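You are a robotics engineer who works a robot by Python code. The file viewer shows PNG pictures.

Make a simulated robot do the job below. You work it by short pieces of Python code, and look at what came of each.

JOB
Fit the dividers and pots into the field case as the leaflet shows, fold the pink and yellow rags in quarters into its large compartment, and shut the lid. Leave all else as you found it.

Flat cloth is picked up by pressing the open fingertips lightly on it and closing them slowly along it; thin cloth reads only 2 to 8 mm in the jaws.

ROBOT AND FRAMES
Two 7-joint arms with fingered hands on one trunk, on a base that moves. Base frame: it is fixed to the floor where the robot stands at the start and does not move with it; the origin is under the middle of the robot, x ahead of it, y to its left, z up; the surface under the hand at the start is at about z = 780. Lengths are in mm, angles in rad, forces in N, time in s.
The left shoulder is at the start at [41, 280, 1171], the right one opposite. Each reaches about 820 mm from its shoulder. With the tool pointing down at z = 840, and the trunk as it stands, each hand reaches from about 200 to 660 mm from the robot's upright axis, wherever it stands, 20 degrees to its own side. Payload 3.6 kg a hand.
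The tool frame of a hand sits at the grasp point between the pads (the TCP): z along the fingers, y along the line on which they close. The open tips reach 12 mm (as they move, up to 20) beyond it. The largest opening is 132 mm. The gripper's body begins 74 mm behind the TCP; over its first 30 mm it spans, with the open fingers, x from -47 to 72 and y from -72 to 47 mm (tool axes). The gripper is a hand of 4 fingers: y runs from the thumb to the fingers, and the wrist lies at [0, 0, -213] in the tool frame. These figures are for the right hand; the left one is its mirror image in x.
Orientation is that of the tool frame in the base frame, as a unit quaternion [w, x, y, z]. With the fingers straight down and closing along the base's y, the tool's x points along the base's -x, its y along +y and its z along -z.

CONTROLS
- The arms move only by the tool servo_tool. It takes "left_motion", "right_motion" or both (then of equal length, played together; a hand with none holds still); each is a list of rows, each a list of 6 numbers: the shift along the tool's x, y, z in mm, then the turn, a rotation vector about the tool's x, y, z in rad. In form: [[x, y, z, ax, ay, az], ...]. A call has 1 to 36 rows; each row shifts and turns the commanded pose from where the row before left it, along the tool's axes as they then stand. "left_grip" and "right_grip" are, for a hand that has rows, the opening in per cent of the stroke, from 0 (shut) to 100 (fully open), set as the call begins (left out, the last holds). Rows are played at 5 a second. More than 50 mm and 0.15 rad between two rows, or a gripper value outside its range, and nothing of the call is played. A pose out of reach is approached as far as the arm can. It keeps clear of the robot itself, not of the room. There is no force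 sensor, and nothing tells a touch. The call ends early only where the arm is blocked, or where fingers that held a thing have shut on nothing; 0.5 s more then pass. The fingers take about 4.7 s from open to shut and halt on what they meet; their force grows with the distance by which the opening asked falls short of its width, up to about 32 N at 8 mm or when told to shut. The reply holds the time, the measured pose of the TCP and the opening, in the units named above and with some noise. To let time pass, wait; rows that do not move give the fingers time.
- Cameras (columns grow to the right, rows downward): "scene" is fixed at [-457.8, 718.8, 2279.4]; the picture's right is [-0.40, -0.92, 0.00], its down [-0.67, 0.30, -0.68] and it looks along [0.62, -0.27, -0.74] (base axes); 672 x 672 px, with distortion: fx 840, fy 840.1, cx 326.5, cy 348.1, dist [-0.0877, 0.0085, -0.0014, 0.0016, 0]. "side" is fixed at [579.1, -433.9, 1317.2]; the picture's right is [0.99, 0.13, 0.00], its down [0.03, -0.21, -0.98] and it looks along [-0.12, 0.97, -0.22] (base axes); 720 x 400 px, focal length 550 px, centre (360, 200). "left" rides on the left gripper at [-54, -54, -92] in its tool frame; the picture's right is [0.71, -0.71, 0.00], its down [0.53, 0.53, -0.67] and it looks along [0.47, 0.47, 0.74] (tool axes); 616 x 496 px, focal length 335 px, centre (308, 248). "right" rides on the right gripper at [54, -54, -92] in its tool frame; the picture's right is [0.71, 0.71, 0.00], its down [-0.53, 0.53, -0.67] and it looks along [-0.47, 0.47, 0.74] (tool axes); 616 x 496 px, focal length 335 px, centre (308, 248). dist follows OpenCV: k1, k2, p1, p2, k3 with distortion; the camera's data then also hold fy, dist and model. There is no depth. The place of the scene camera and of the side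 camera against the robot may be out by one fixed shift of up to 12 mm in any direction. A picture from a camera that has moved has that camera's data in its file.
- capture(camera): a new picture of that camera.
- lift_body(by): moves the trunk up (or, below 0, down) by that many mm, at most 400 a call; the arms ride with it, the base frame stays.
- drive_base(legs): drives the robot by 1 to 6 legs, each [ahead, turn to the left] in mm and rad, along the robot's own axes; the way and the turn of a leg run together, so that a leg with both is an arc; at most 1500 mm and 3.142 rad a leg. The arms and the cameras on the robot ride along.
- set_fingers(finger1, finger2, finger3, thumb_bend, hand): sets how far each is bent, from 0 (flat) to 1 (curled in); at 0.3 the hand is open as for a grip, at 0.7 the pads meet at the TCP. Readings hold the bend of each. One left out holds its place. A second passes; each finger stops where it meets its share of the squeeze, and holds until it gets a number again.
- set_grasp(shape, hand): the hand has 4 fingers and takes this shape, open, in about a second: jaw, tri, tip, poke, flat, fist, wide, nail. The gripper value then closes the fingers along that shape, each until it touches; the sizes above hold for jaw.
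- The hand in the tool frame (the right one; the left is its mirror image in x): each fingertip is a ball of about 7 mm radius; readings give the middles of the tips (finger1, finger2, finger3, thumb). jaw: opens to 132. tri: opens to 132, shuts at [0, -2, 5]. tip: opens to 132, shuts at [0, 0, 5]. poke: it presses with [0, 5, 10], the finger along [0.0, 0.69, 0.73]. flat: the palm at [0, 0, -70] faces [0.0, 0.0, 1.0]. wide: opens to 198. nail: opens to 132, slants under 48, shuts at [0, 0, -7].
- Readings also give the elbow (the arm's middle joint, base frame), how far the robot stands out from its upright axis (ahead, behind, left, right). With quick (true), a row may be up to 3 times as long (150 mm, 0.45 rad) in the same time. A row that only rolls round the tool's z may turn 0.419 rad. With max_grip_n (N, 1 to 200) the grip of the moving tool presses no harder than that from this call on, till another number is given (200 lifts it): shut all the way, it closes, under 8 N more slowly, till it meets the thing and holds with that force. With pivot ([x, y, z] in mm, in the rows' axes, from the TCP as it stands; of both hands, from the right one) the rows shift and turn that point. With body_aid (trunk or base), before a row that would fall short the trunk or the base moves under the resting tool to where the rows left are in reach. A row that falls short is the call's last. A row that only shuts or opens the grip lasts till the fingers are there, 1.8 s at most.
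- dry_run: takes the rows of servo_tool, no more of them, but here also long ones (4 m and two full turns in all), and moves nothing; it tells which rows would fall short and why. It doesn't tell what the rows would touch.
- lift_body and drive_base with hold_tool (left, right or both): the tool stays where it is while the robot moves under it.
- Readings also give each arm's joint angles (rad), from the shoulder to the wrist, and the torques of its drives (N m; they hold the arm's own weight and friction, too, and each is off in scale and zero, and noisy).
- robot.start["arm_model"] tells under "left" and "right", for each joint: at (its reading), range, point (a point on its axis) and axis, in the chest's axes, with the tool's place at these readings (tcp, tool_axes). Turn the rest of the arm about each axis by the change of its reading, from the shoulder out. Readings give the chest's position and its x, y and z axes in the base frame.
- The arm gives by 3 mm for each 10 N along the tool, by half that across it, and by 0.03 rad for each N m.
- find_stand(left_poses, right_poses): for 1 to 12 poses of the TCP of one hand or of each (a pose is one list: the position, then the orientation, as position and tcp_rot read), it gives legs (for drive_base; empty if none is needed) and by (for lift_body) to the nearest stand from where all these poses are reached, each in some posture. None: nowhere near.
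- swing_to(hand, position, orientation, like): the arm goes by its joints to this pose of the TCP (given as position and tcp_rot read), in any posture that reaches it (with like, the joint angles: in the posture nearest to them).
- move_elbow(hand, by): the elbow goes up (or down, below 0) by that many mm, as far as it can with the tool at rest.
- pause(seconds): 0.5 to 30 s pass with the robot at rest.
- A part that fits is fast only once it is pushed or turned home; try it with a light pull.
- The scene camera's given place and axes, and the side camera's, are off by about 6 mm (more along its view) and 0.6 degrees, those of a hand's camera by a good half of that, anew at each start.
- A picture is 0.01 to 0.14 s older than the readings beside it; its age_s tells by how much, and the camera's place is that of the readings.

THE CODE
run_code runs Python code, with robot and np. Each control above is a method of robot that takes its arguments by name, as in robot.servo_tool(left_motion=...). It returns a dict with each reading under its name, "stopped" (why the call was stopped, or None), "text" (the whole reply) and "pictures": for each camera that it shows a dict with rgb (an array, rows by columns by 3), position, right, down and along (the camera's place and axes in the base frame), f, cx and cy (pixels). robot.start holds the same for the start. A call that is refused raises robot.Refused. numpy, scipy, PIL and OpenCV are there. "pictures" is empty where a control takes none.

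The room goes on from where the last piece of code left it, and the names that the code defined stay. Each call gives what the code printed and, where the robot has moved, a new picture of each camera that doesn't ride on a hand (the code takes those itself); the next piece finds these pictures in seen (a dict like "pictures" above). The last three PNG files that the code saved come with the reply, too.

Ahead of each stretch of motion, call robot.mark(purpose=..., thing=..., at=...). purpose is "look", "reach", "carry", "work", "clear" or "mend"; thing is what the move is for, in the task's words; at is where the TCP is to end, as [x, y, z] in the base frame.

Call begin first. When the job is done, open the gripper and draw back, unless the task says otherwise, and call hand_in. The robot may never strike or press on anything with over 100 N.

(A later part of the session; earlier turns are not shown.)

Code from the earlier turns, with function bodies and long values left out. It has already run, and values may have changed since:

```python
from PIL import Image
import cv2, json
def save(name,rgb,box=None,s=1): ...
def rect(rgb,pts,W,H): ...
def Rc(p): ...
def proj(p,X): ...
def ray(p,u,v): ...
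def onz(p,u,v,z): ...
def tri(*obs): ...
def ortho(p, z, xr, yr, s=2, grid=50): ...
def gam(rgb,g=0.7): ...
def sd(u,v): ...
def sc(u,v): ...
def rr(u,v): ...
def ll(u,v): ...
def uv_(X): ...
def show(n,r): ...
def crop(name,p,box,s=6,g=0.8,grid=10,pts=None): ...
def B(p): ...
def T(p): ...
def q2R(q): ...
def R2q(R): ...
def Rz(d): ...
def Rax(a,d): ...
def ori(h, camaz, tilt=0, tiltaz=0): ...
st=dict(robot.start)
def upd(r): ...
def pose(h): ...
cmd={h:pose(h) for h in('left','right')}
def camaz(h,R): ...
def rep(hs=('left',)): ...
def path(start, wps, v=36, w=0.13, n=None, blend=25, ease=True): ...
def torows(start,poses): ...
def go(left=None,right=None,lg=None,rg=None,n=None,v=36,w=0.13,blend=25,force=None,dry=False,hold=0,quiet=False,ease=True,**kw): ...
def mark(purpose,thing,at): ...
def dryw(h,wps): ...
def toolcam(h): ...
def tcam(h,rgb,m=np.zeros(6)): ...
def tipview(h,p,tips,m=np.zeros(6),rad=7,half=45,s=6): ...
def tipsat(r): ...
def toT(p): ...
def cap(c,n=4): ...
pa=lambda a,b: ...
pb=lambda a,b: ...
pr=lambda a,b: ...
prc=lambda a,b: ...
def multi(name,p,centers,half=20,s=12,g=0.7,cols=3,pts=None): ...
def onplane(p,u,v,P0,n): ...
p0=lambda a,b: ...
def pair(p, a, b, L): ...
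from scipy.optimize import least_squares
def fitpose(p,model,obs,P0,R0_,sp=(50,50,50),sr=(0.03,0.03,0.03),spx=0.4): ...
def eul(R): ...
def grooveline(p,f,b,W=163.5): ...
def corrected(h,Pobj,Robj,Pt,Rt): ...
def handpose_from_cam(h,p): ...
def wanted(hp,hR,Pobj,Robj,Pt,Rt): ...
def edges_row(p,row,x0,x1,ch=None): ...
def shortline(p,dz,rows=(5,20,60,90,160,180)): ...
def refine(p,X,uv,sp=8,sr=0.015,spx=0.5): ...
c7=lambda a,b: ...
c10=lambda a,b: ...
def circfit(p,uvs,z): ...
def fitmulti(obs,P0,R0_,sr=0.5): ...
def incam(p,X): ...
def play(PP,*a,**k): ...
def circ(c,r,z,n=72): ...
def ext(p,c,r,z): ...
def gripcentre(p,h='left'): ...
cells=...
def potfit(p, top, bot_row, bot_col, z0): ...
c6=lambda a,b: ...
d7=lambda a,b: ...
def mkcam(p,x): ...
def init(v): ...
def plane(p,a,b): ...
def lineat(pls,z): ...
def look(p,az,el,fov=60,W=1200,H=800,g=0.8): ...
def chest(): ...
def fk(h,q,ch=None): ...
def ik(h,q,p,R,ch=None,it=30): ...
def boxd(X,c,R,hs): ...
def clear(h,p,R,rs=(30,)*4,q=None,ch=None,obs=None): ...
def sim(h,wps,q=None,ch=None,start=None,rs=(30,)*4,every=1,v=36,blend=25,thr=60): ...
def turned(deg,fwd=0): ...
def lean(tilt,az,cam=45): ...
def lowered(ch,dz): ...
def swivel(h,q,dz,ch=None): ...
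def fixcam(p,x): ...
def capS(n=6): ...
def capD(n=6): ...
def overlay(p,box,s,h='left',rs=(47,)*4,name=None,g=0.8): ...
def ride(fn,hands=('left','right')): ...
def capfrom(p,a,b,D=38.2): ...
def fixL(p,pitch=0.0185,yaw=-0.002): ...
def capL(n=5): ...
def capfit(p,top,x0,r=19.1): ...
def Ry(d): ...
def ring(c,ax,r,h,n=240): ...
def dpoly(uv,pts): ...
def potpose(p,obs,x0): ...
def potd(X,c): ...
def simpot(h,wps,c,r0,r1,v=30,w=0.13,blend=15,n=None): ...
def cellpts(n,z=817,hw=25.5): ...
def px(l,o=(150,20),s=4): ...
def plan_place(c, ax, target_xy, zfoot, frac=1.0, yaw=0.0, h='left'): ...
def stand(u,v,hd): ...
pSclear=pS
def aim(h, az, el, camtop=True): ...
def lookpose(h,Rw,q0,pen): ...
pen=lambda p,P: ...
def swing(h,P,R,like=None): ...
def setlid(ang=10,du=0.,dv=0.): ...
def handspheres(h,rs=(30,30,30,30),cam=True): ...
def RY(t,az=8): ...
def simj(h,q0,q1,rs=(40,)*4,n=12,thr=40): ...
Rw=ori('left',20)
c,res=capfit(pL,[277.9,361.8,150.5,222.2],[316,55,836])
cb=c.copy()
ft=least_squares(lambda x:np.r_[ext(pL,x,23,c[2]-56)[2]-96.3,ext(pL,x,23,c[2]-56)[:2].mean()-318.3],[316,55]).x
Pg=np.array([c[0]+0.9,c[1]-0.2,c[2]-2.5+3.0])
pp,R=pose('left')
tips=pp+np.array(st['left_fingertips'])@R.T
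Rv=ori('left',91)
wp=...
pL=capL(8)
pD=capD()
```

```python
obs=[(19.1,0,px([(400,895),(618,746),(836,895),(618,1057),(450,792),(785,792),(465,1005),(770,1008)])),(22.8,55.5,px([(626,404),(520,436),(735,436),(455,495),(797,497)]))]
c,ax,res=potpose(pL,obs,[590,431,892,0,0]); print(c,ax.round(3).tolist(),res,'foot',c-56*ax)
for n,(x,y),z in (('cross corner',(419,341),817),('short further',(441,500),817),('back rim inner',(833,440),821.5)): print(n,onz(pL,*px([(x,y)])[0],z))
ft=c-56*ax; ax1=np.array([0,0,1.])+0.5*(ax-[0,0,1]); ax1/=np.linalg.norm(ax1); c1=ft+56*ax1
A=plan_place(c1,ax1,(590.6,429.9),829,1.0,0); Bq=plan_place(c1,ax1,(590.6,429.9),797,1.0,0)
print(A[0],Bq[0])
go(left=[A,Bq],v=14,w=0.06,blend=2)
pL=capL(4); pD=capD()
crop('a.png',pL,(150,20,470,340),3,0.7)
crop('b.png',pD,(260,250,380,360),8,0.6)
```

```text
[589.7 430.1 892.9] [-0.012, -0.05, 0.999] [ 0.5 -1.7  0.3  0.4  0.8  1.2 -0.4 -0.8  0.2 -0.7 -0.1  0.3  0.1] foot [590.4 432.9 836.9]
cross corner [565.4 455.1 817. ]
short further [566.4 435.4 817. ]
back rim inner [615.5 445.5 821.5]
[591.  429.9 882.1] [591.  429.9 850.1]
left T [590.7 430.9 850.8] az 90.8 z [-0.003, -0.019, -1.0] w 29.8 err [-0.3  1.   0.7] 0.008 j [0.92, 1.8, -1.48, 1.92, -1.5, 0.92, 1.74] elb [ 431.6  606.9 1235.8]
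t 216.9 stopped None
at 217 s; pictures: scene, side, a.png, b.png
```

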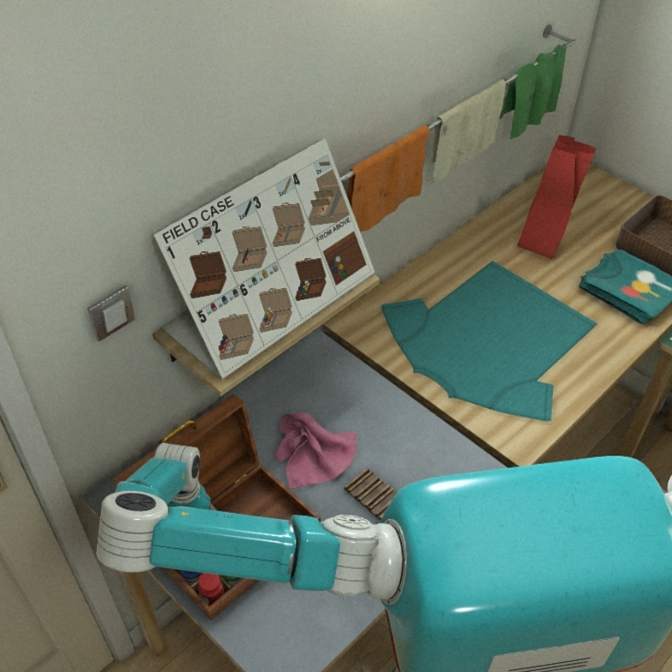

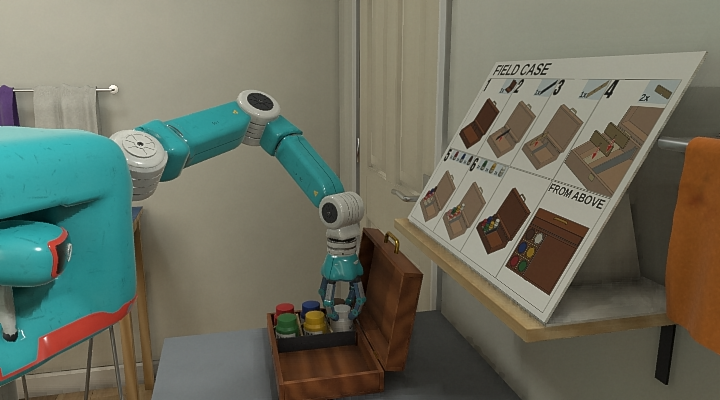

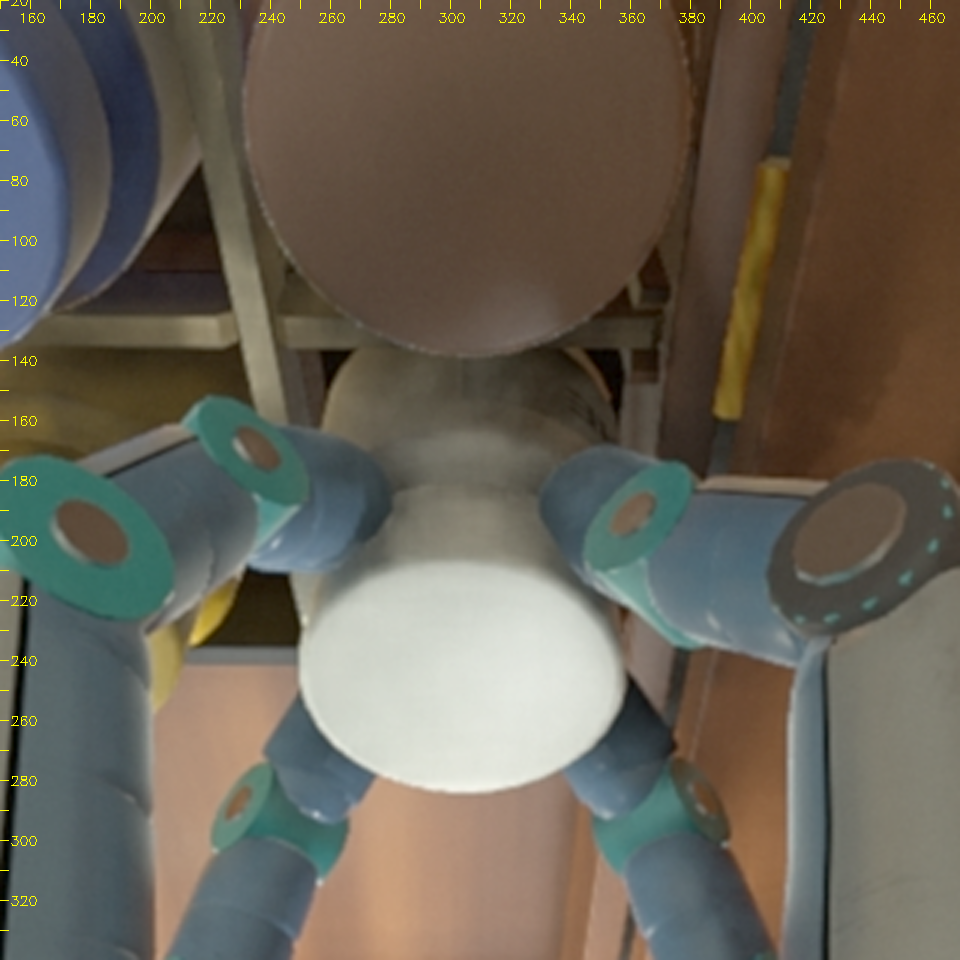

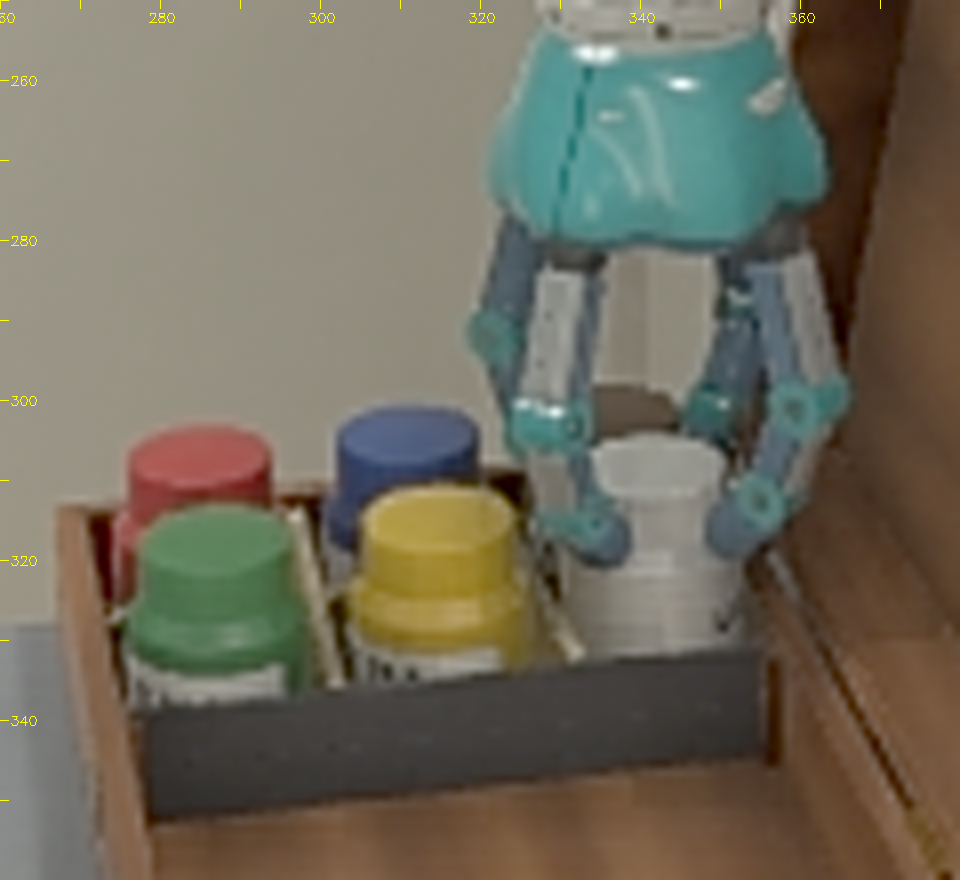

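```python
go(left=[(cmd['left'][0]+[0,0,-10.5],cmd['left'][1])],n=3)
mark('clear','white pot',(580,425,900))
try: go(left=[cmd['left']],lg=38,n=1,hold=1)
except RuntimeError as e: print(e)
print(st['left_bend'])
pD=capD(); crop('b.png',pD,(260,250,380,360),8,0.6)
Image.fromarray(gam(ortho(pSclear,783,(220,870),(-200,560),1.6),0.8)).save('a.png')
Image.fromarray(gam(ortho(pSclear,785,(490,760),(-20,250),4.5,25),0.8)).save('c.png')
```

```text
left T [591.  430.8 841.9] az 90.8 z [-0.003, -0.019, -1.0] w 29.8 err [-0.1  0.9  2.3] 0.008 j [0.91, 1.78, -1.48, 1.91, -1.51, 0.9, 1.74] elb [ 435.1  604.5 1231.1]
t 218.0 stopped None
left T [591.3 430.4 840.2] az 90.8 z [-0.003, -0.019, -1.0] w 49.6 err [0.2 0.6 0.6] 0.008 j [0.91, 1.77, -1.48, 1.91, -1.51, 0.9, 1.74] elb [ 434.9  604.6 1230. ]
t 219.6 stopped None
[0.55, 0.54, 0.55, 0.55]
at 220 s; pictures: scene, side, b.png, a.png, c.png
```

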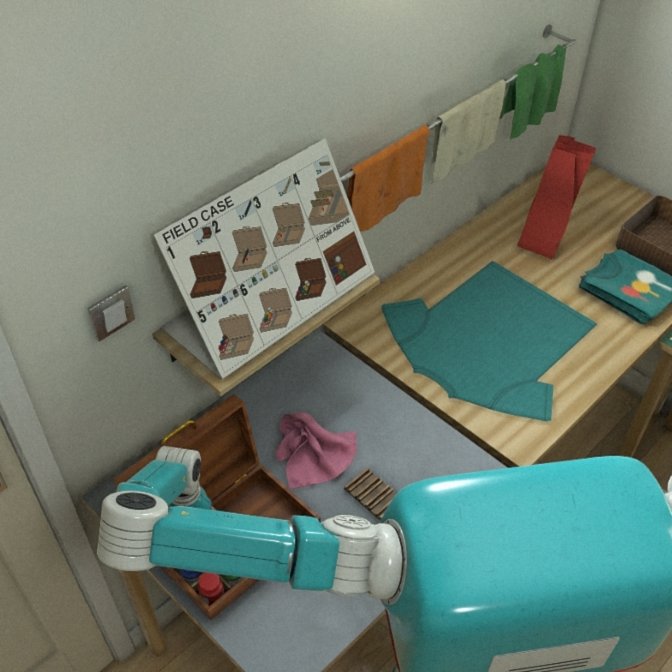

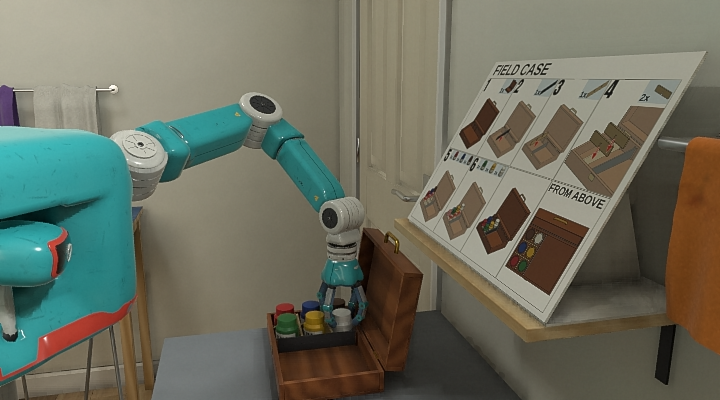

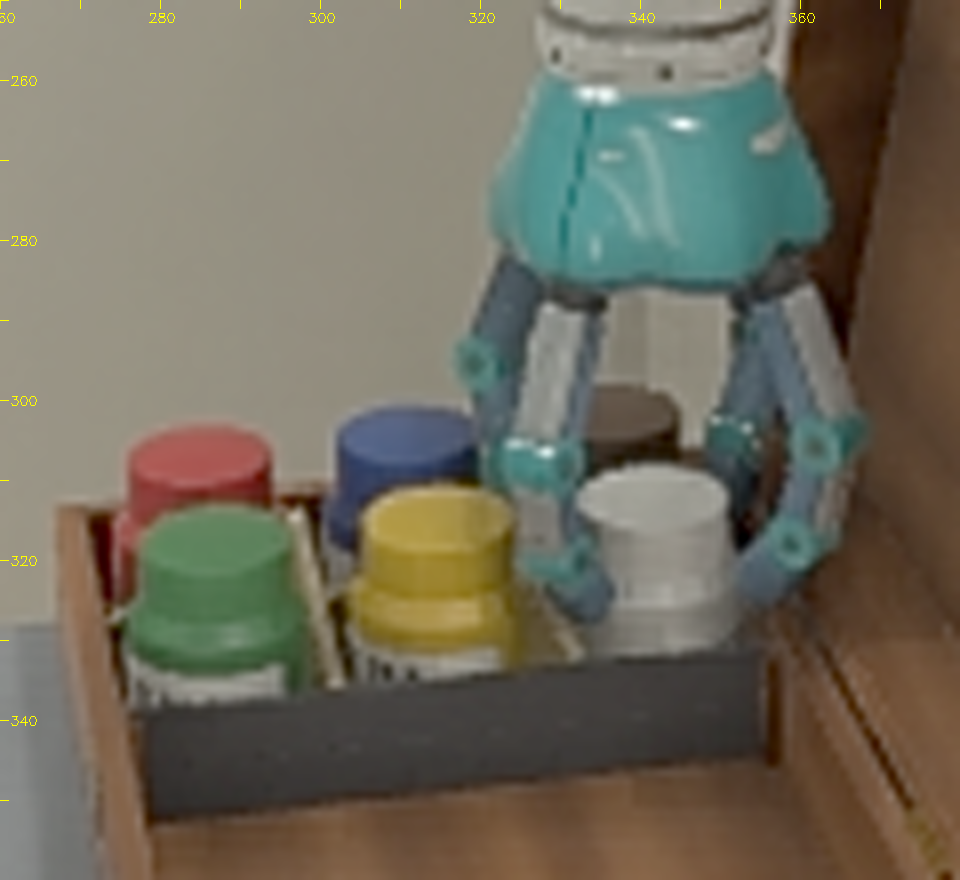

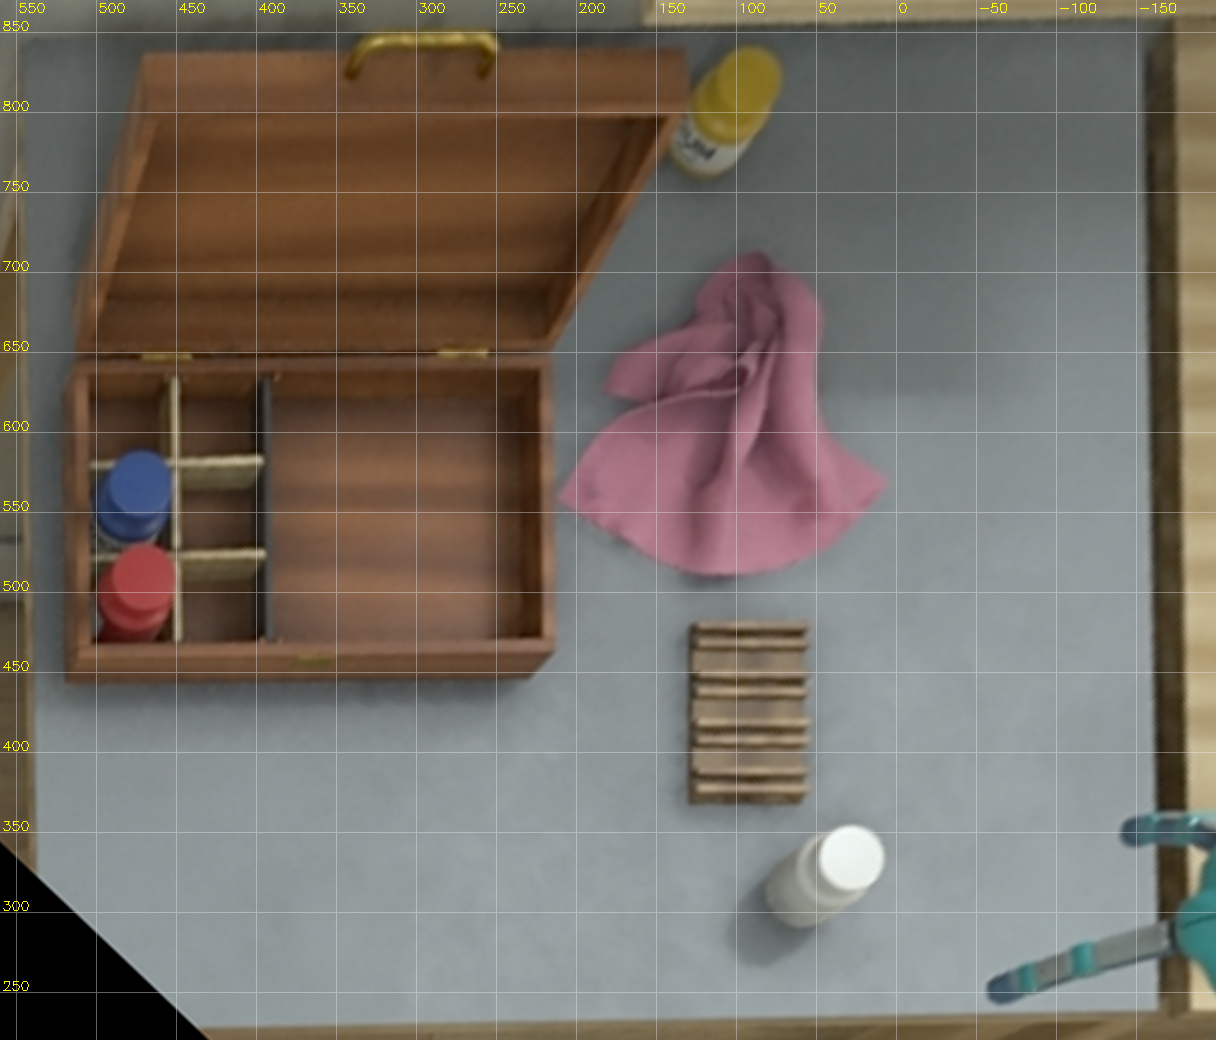

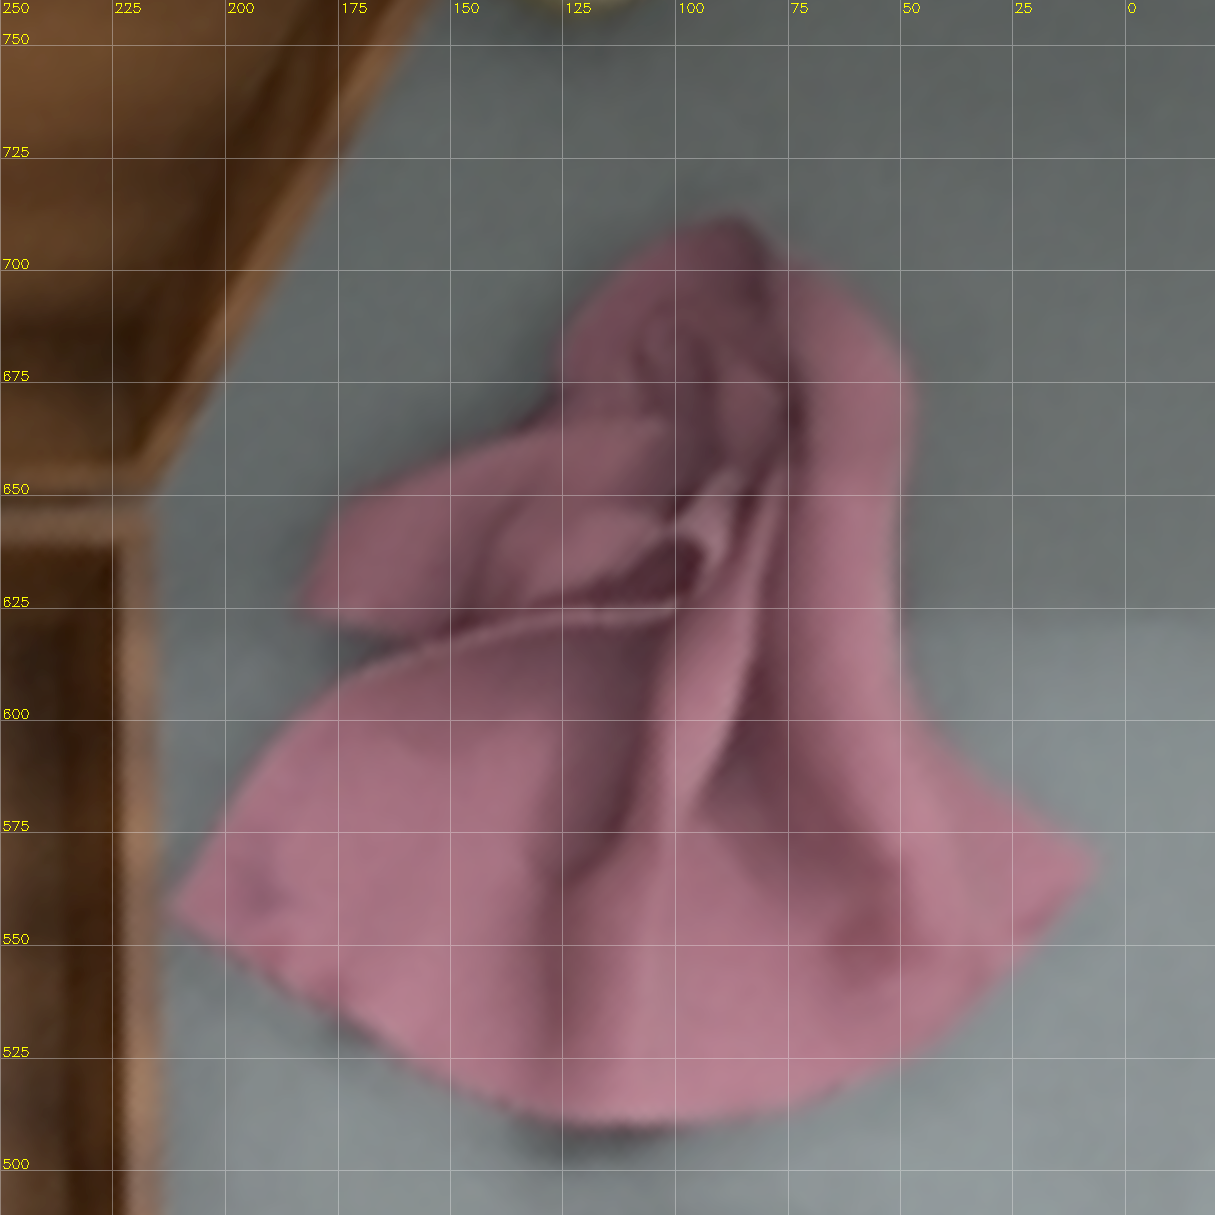

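```python
ch,f=stand(33,155,0)
oL=lambda a,t=0,ta=0: ori('left',a,t,ta)
oR=lambda a,t=0,ta=0: ori('right',a,t,ta)
Phold=(np.array([548,215,915.]),oL(30))
qL=sim('left',[(cmd['left'][0]+[-2,0,45],cmd['left'][1]),((560,360,915),oL(75)),Phold],rs=(32,)*4,every=3,thr=25,blend=15)
for k in np.linspace(0,1,8)[1:]:
    qL,e=ik('left',qL,*Phold,stand(17+16*k,184-29*k,-35.6*(1-k))[0])
print('after turn',qL.round(2),fk('left',qL,ch)[2][3].round())
seqL=[((549,175,840),oL(14)),((549,175,792),oL(14)),((540,200,930),oL(35)),((500,215,1060),oL(45)),((280,352,1060),oL(45)),((285,352,1010),oL(45)),((405,352,900),oL(45)),((310,352,800),oL(45))]
sim('left',seqL,qL,ch,Phold,rs=(20,)*4,every=3,thr=25,blend=0);
PR0=f(cmd['right']); print(PR0[0])
seqR=[((560,-150,980),oR(30,15,-90)),((563,42,840),oR(6)),((563,42,792),oR(6)),((540,20,930),oR(-30)),((500,33,1060),oR(-45)),((280,172,1060),oR(-45)),((285,172,1010),oR(-45)),((405,172,900),oR(-45)),((310,172,800),oR(-45))]
sim('right',seqR,None,ch,PR0,rs=(20,)*4,every=3,thr=25,blend=0);
```

```text
0 [590. 430. 856.] elb [ 431.  608. 1237.] q [0.93, 1.8, -1.47, 1.92, -1.48, 0.92, 1.73] e0.000 {'case': (22, 'hand27'), 'lidB': (18, 'hand27')}
3 [563. 367. 912.] elb [ 437.  599. 1244.] q [1.06, 1.78, -1.37, 2.1, -1.52, 1.13, 1.73] e0.000 {}
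6 [555. 296. 915.] elb [ 476.  559. 1221.] q [1.13, 1.59, -1.33, 2.09, -1.56, 1.24, 1.56] e0.000 {}
9 [549. 227. 915.] elb [ 508.  504. 1199.] q [1.21, 1.38, -1.33, 2.02, -1.59, 1.32, 1.33] e0.000 {}
10 [548. 215. 915.] elb [ 512.  494. 1196.] q [1.22, 1.34, -1.33, 2.0, -1.59, 1.33, 1.28] e0.000 {'lidT': (24, 'hand49')}
after turn [ 1.5  0.5 -1.4  1.3 -1.6  1.5  0.8] [ 393.  457. 1161.]
0 [548. 207. 900.] elb [ 393.  448. 1152.] q [1.47, 0.42, -1.37, 1.23, -1.62, 1.44, 0.78] e0.000 {'lidR': (18, 'hand49'), 'lidT': (18, 'hand49')}
3 [549. 175. 803.] elb [ 380.  396. 1097.] q [1.36, 0.2, -1.44, 0.95, -1.69, 1.3, 0.48] e0.000 {'table': (12, 'hand0'), 'case': (11, 'hand52'), 'lidR': (20, 'hand49')}
6 [543. 192. 885.] elb [ 392.  435. 1143.] q [1.45, 0.37, -1.38, 1.2, -1.64, 1.42, 0.82] e0.000 {'lidR': (21, 'hand49'), 'lidT': (23, 'hand49')}
9 [523. 206. 986.] elb [ 393.  465. 1198.] q [1.57, 0.51, -1.28, 1.4, -1.53, 1.57, 1.11] e0.000 {}
12 [ 477.  229. 1060.] elb [ 383.  501. 1239.] q [1.65, 0.66, -1.19, 1.64, -1.41, 1.67, 1.34] e0.000 {}
15 [ 387.  286. 1060.] elb [ 356.  572. 1244.] q [1.6, 0.89, -1.13, 2.1, -1.33, 1.65, 1.56] e0.000 {}
18 [ 296.  342. 1060.] elb [ 315.  630. 1255.] q [1.56, 1.12, -1.03, 2.48, -1.21, 1.6, 1.73] e0.000 {}
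21 [312. 352. 985.] elb [ 317.  616. 1081.] q [0.97, 0.85, -0.69, 2.48, -1.57, 1.99, 1.7] e0.000 {}
24 [390. 352. 914.] elb [ 302.  617. 1050.] q [0.87, 0.82, -0.81, 2.19, -1.87, 1.87, 1.35] e0.000 {}
27 [346. 352. 838.] elb [ 265.  627. 1010.] q [0.7, 0.82, -0.95, 2.26, -2.09, 1.77, 1.37] e0.000 {}
29 [310. 352. 800.] elb [240. 632. 989.] q [0.6, 0.82, -1.04, 2.31, -2.24, 1.72, 1.4] e0.000 {'table': (9, 'hand0')}
[ 495.1 -512.2 1098.8]
0 [ 498. -496. 1093.] elb [ 259. -368. 1251.] q [1.53, 1.36, -1.52, 1.23, 1.11, -1.87, 1.21] e0.000 {}
3 [ 516. -396. 1061.] elb [ 282. -353. 1239.] q [1.5, 1.26, -1.42, 1.33, 1.28, -1.94, 1.64] e0.000 {}
6 [ 534. -296. 1028.] elb [ 307. -332. 1223.] q [1.46, 1.15, -1.32, 1.41, 1.4, -1.9, 2.07] e0.000 {}
9 [ 552. -196.  995.] elb [ 332. -304. 1201.] q [1.42, 1.01, -1.26, 1.47, 1.44, -1.8, 2.47] e0.000 {'shelf': (20, 'hand49')}
12 [ 561. -104.  946.] elb [ 357. -265. 1169.] q [1.37, 0.83, -1.24, 1.45, 1.42, -1.69, 2.81] e0.000 {'shelf': (18, 'hand49')}
15 [562. -18. 884.] elb [ 362. -207. 1077.] q [1.14, 0.54, -0.94, 1.33, 1.14, -1.75, 3.0] e0.000 {}
18 [563.  42. 809.] elb [ 335. -135. 1000.] q [0.94, 0.23, -0.66, 1.14, 0.74, -1.72, 2.98] e0.000 {'table': (18, 'hand0')}
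21 [551.  31. 863.] elb [308. -78. 970.] q [0.84, -0.02, -0.15, 1.27, 0.2, -2.01, 3.0] e0.040 {}
24 [534.  22. 951.] elb [ 315.   33. 1044.] q [1.18, -0.4, 0.71, 1.19, -0.71, -2.01, 2.81] e0.183 {}
27 [ 502.   32. 1052.] elb [ 258.  115. 1303.] q [2.43, -0.4, 2.57, 1.5, -1.94, -1.47, 2.68] e0.086 {}
30 [ 417.   85. 1060.] elb [ 242.  120. 1318.] q [2.51, -0.4, 2.57, 1.51, -1.95, -1.66, 2.71] e0.338 {}
33 [ 327.  142. 1060.] elb [ 223.  125. 1334.] q [2.6, -0.4, 2.57, 1.52, -1.97, -1.84, 2.74] e0.615 {}
36 [ 285.  172. 1010.] elb [ 267.  112. 1294.] q [2.38, -0.4, 2.57, 1.13, -1.92, -1.89, 3.0] e0.815 {}
39 [363. 172. 938.] elb [ 308.   92. 1227.] q [2.07, -0.4, 2.57, 0.95, -1.88, -1.63, 3.0] e0.655 {}
42 [371. 172. 864.] elb [ 326.   73. 1167.] q [1.83, -0.4, 2.57, 0.83, -1.87, -1.45, 3.0] e0.640 {}
45 [310. 172. 800.] elb [ 326.   52. 1098.] q [1.56, -0.4, 2.57, 0.69, -1.89, -1.32, 3.0] e0.762 {'table': (9, 'hand0')}
at 220 s; pictures: none, as the robot has not moved
```

```python
Phold=(np.array([545,190,900.]),oL(14))
mark('reach','pink rag',(549,175,792))
go(left=[(cmd['left'][0]+[-2,0,45],cmd['left'][1]),((545,350,915),oL(75)),((530,215,910),oL(25)),Phold],lg=30,blend=15)
cl=cmd['left']; pl0=pose('left')
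b=st['robot x, y, heading']; h0=np.degrees(b[2])-20
ride(lambda: robot.drive_base(legs=[[0,np.radians(-h0)],[36,0]],hold_tool='left'))
b=st['robot x, y, heading']; print(T(np.r_[b[:2],0]),np.degrees(b[2])-20); rep(('left','right'))
pL=capL(6); save('l.png',gam(pL['rgb'],0.8),None,2)
```

```text
left T [544.6 189.3 899.1] az 14.1 z [0.002, 0.007, -1.0] w 39.3 err [-0.4 -0.7 -0.9] 0.008 j [1.28, 1.26, -1.4, 1.96, -1.61, 1.31, 1.06] elb [ 521.2  466.8 1190.9]
t 222.9 stopped None
base [1.4, 158.3, 0.357] stopped None t 230.1
[ 55.5 148.3   0. ] 0.45459328617038963
left T [544.5 191.5 898.7] az 14.3 z [0.006, 0.008, -1.0] w 39.5 err [-0.4 -0.7 -0.9] 0.008 j [1.49, 0.42, -1.4, 1.34, -1.61, 1.42, 0.66] elb [ 410.9  444.4 1158.2]
right T [ 524.4 -479.3 1098.4] az 72.5 z [-0.223, -0.707, -0.671] w 132.1 err [0.2 0.2 0.4] 0.005 j [1.55, 1.36, -1.52, 1.31, 1.1, -1.93, 1.23] elb [ 284.4 -373.8 1253.1]
t 230.1 stopped None
at 230 s; pictures: scene, side, l.png
```

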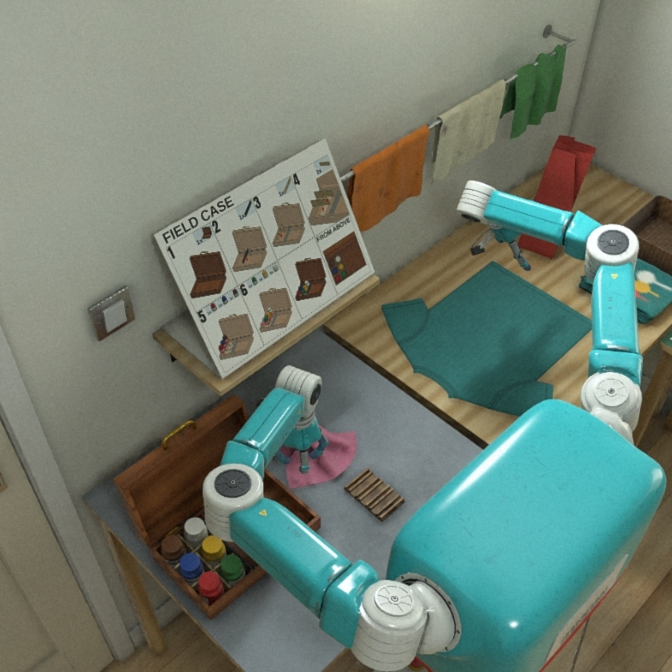

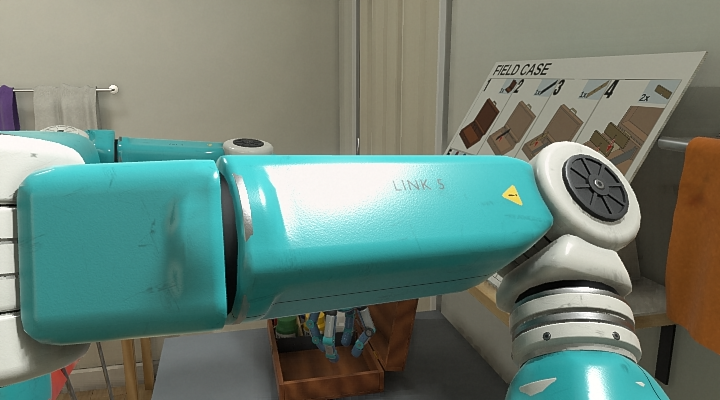

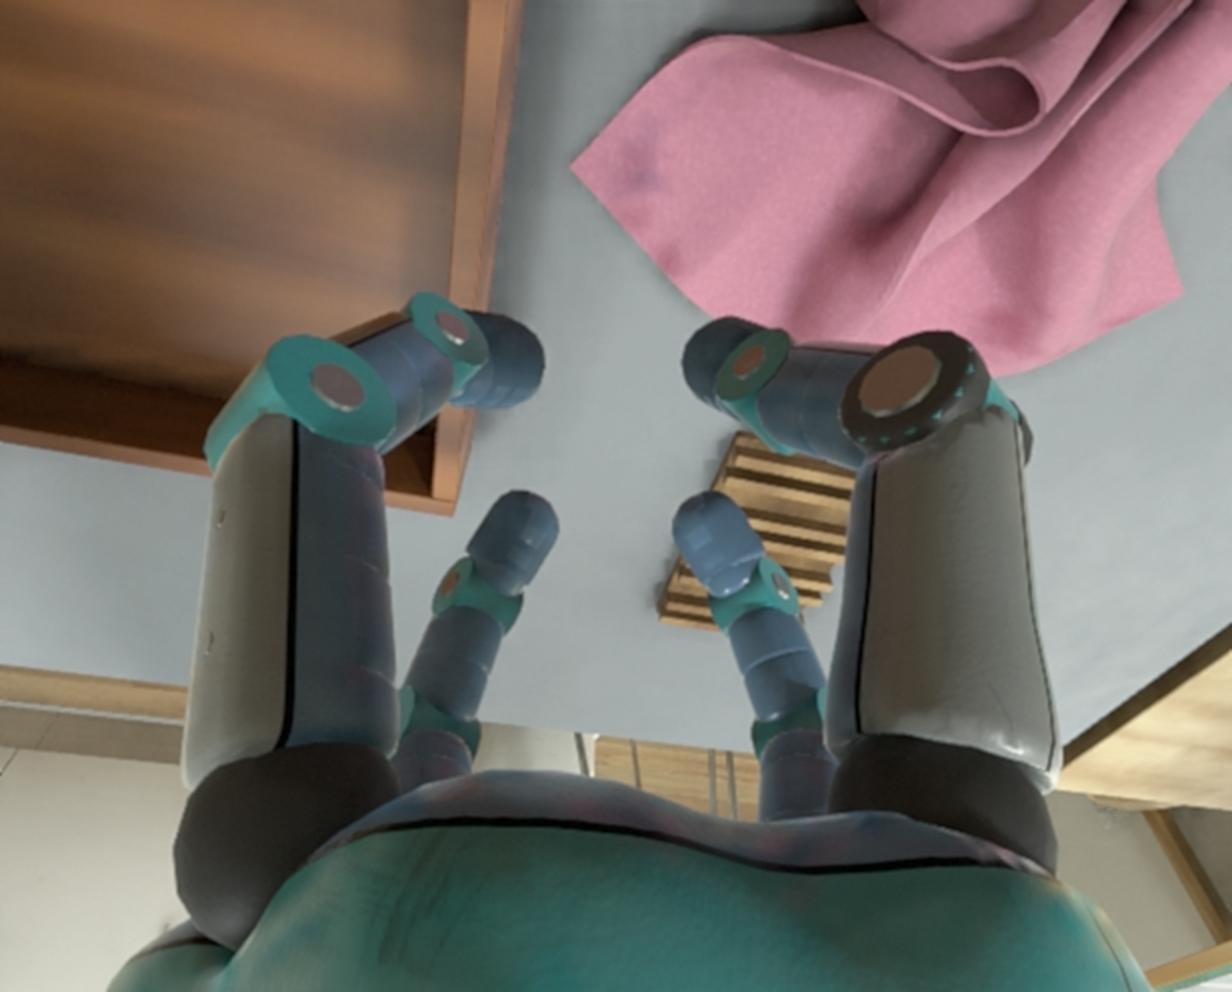

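```python
pLA=pL
for n,(x,y),z in (('A',(570,166),781.5),('edge AB',(665,275),781.5),('edge AB2',(712,318),781.5),('edge AD',(640,88),785),('B',(1184,293),781.5),('B edge far',(1160,200),783),('B edge near',(1090,342),782),('case FR',(453,516),821.5)):
    print(n,onz(pL,x/2,y/2,z))
Image.fromarray(gam(ortho(pL,782,(480,640),(-10,240),5,25),0.8)).save('a.png')
qr=np.array(st['right_joint angles'])
PB=(np.array([555,35,900.]),oR(-35))
q1,e=ik('right',[1.5,0.5,-1.3,1.4,1.6,-1.5,-2.2],*PB,it=60); print(q1.round(2),e)
simj('right',qr,q1,rs=(70,)*4,n=14,thr=60)
```

```text
A [563.5 211.2 781.5]
edge AB [539.3 175.  781.5]
edge AB2 [529.  155.5 781.5]
edge AD [587.9 196.9 785. ]
B [575.3  10.2 781.5]
B edge far [597.8  40.6 783. ]
B edge near [553.  28. 782.]
case FR [455.2 227.4 821.5]
[ 1.4  0.6 -1.4  1.5  1.5 -1.4 -2.2] 1.7830439292614244e-07
[ 523. -479. 1100.] elb [ 285. -374. 1253.] {}
[ 546. -448. 1082.] elb [ 299. -364. 1247.] {}
[ 566. -414. 1064.] elb [ 312. -354. 1241.] {}
[ 583. -378. 1045.] elb [ 325. -344. 1235.] {}
[ 597. -340. 1027.] elb [ 337. -332. 1228.] {}
[ 607. -301. 1008.] elb [ 348. -321. 1221.] {}
[ 613. -260.  991.] elb [ 359. -308. 1213.] {'shelf': (32, 'hand36'), 'leaflet': (43, 'hand36')}
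[ 616. -218.  974.] elb [ 368. -295. 1205.] {'shelf': (15, 'hand36'), 'leaflet': (29, 'hand36')}
[ 614. -176.  958.] elb [ 377. -282. 1197.] {'shelf': (16, 'hand36'), 'leaflet': (33, 'hand36')}
[ 610. -133.  943.] elb [ 384. -268. 1188.] {'shelf': (22, 'hand36'), 'leaflet': (40, 'hand37')}
[601. -90. 929.] elb [ 391. -254. 1180.] {'shelf': (32, 'hand36'), 'leaflet': (49, 'hand37')}
[589. -48. 918.] elb [ 397. -239. 1171.] {'shelf': (43, 'hand37'), 'leaflet': (59, 'hand40')}
[574.  -6. 908.] elb [ 402. -225. 1162.] {'shelf': (47, 'hand49')}
[555.  35. 900.] elb [ 405. -209. 1153.] {'shelf': (56, 'hand49')}
at 230 s; pictures: a.png
```

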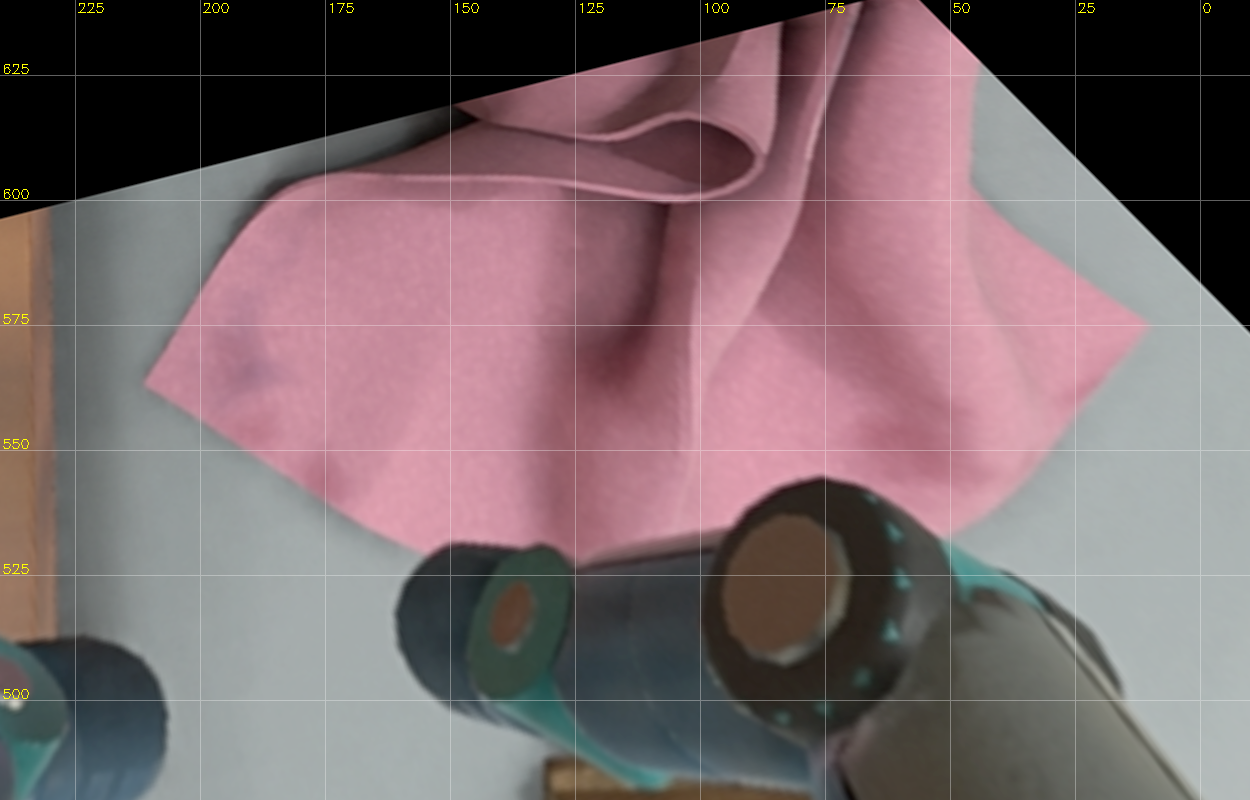

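```python
import time, inspect
pL=capL(); pS=capS(); pD=capD()
save('a.png',gam(pL['rgb'],0.8)) if False else None
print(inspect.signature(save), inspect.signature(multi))
Image.fromarray(cv2.resize(gam(pL['rgb'],0.8),None,fx=2,fy=2,interpolation=cv2.INTER_CUBIC)).save('a.png')
Image.fromarray(cv2.resize(gam(pS['rgb'],0.8),None,fx=2,fy=2,interpolation=cv2.INTER_CUBIC)).save('b.png')
Image.fromarray(ortho(pSclear,780,(200,880),(-200,560),1.6)).save('c.png')
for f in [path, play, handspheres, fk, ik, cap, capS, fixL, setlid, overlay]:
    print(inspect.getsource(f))
```

```text
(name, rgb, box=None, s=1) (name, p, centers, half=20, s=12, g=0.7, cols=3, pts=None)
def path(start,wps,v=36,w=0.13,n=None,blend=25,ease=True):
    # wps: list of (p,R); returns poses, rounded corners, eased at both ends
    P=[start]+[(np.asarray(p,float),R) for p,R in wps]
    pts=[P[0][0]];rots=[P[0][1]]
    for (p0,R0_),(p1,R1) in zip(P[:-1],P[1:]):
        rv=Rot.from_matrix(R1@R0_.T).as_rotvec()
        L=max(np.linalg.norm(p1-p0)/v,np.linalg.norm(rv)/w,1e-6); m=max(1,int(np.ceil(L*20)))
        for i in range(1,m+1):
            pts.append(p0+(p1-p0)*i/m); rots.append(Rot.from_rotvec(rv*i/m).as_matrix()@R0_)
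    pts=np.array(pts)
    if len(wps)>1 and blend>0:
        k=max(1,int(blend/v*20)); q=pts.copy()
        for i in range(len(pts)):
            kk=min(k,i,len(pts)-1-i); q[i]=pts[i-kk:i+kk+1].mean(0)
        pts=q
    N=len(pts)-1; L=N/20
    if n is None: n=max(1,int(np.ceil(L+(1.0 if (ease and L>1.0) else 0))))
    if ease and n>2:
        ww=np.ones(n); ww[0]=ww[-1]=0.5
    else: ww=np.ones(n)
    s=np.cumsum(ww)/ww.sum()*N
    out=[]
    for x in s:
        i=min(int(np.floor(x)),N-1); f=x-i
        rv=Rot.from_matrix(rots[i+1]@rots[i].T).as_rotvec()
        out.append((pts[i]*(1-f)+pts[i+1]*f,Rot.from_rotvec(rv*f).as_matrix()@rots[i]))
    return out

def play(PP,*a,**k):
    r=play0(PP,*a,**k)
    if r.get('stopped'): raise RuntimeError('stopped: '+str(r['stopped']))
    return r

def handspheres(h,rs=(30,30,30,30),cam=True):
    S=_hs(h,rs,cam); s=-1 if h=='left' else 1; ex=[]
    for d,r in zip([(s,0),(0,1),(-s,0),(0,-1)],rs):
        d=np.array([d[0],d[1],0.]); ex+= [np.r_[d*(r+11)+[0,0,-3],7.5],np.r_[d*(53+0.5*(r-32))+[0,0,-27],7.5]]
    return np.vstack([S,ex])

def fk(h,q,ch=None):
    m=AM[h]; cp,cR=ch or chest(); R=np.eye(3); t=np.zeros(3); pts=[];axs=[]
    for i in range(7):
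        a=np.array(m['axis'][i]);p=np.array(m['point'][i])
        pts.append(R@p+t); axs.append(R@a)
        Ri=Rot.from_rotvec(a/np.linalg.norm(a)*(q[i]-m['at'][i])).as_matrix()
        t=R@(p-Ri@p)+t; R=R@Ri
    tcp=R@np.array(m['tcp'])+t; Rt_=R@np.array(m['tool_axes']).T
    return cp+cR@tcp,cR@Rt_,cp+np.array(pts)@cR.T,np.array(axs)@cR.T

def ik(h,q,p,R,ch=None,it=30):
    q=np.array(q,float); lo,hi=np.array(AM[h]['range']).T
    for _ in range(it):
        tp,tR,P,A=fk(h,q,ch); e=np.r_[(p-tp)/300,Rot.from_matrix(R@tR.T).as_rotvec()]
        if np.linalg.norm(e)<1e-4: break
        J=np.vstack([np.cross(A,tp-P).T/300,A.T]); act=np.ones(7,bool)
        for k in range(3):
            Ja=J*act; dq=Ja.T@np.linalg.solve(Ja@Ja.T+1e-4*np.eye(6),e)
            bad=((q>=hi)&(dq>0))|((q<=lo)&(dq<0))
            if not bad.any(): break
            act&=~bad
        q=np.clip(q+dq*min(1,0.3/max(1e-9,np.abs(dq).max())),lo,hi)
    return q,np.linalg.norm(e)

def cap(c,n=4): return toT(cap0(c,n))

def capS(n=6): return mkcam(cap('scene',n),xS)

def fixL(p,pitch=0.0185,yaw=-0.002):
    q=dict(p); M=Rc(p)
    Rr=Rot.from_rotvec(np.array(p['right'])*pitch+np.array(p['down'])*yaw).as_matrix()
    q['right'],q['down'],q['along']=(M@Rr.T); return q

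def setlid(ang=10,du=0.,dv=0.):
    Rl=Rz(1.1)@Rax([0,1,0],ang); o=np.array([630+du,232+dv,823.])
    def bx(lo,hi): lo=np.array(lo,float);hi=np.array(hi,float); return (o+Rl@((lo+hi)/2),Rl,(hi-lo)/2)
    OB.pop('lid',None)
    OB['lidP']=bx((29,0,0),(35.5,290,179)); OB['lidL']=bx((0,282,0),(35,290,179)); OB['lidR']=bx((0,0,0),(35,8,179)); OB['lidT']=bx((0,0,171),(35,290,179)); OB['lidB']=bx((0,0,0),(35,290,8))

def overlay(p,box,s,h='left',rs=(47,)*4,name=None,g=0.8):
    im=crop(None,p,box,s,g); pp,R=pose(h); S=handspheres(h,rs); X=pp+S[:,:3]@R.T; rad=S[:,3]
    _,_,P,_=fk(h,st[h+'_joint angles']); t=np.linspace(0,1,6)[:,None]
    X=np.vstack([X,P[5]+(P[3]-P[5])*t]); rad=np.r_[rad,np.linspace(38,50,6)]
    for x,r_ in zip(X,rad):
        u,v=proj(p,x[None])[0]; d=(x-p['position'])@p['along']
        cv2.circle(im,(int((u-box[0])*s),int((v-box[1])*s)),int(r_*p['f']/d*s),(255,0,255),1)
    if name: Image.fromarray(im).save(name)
at 230 s; pictures: a.png, b.png, c.png
```

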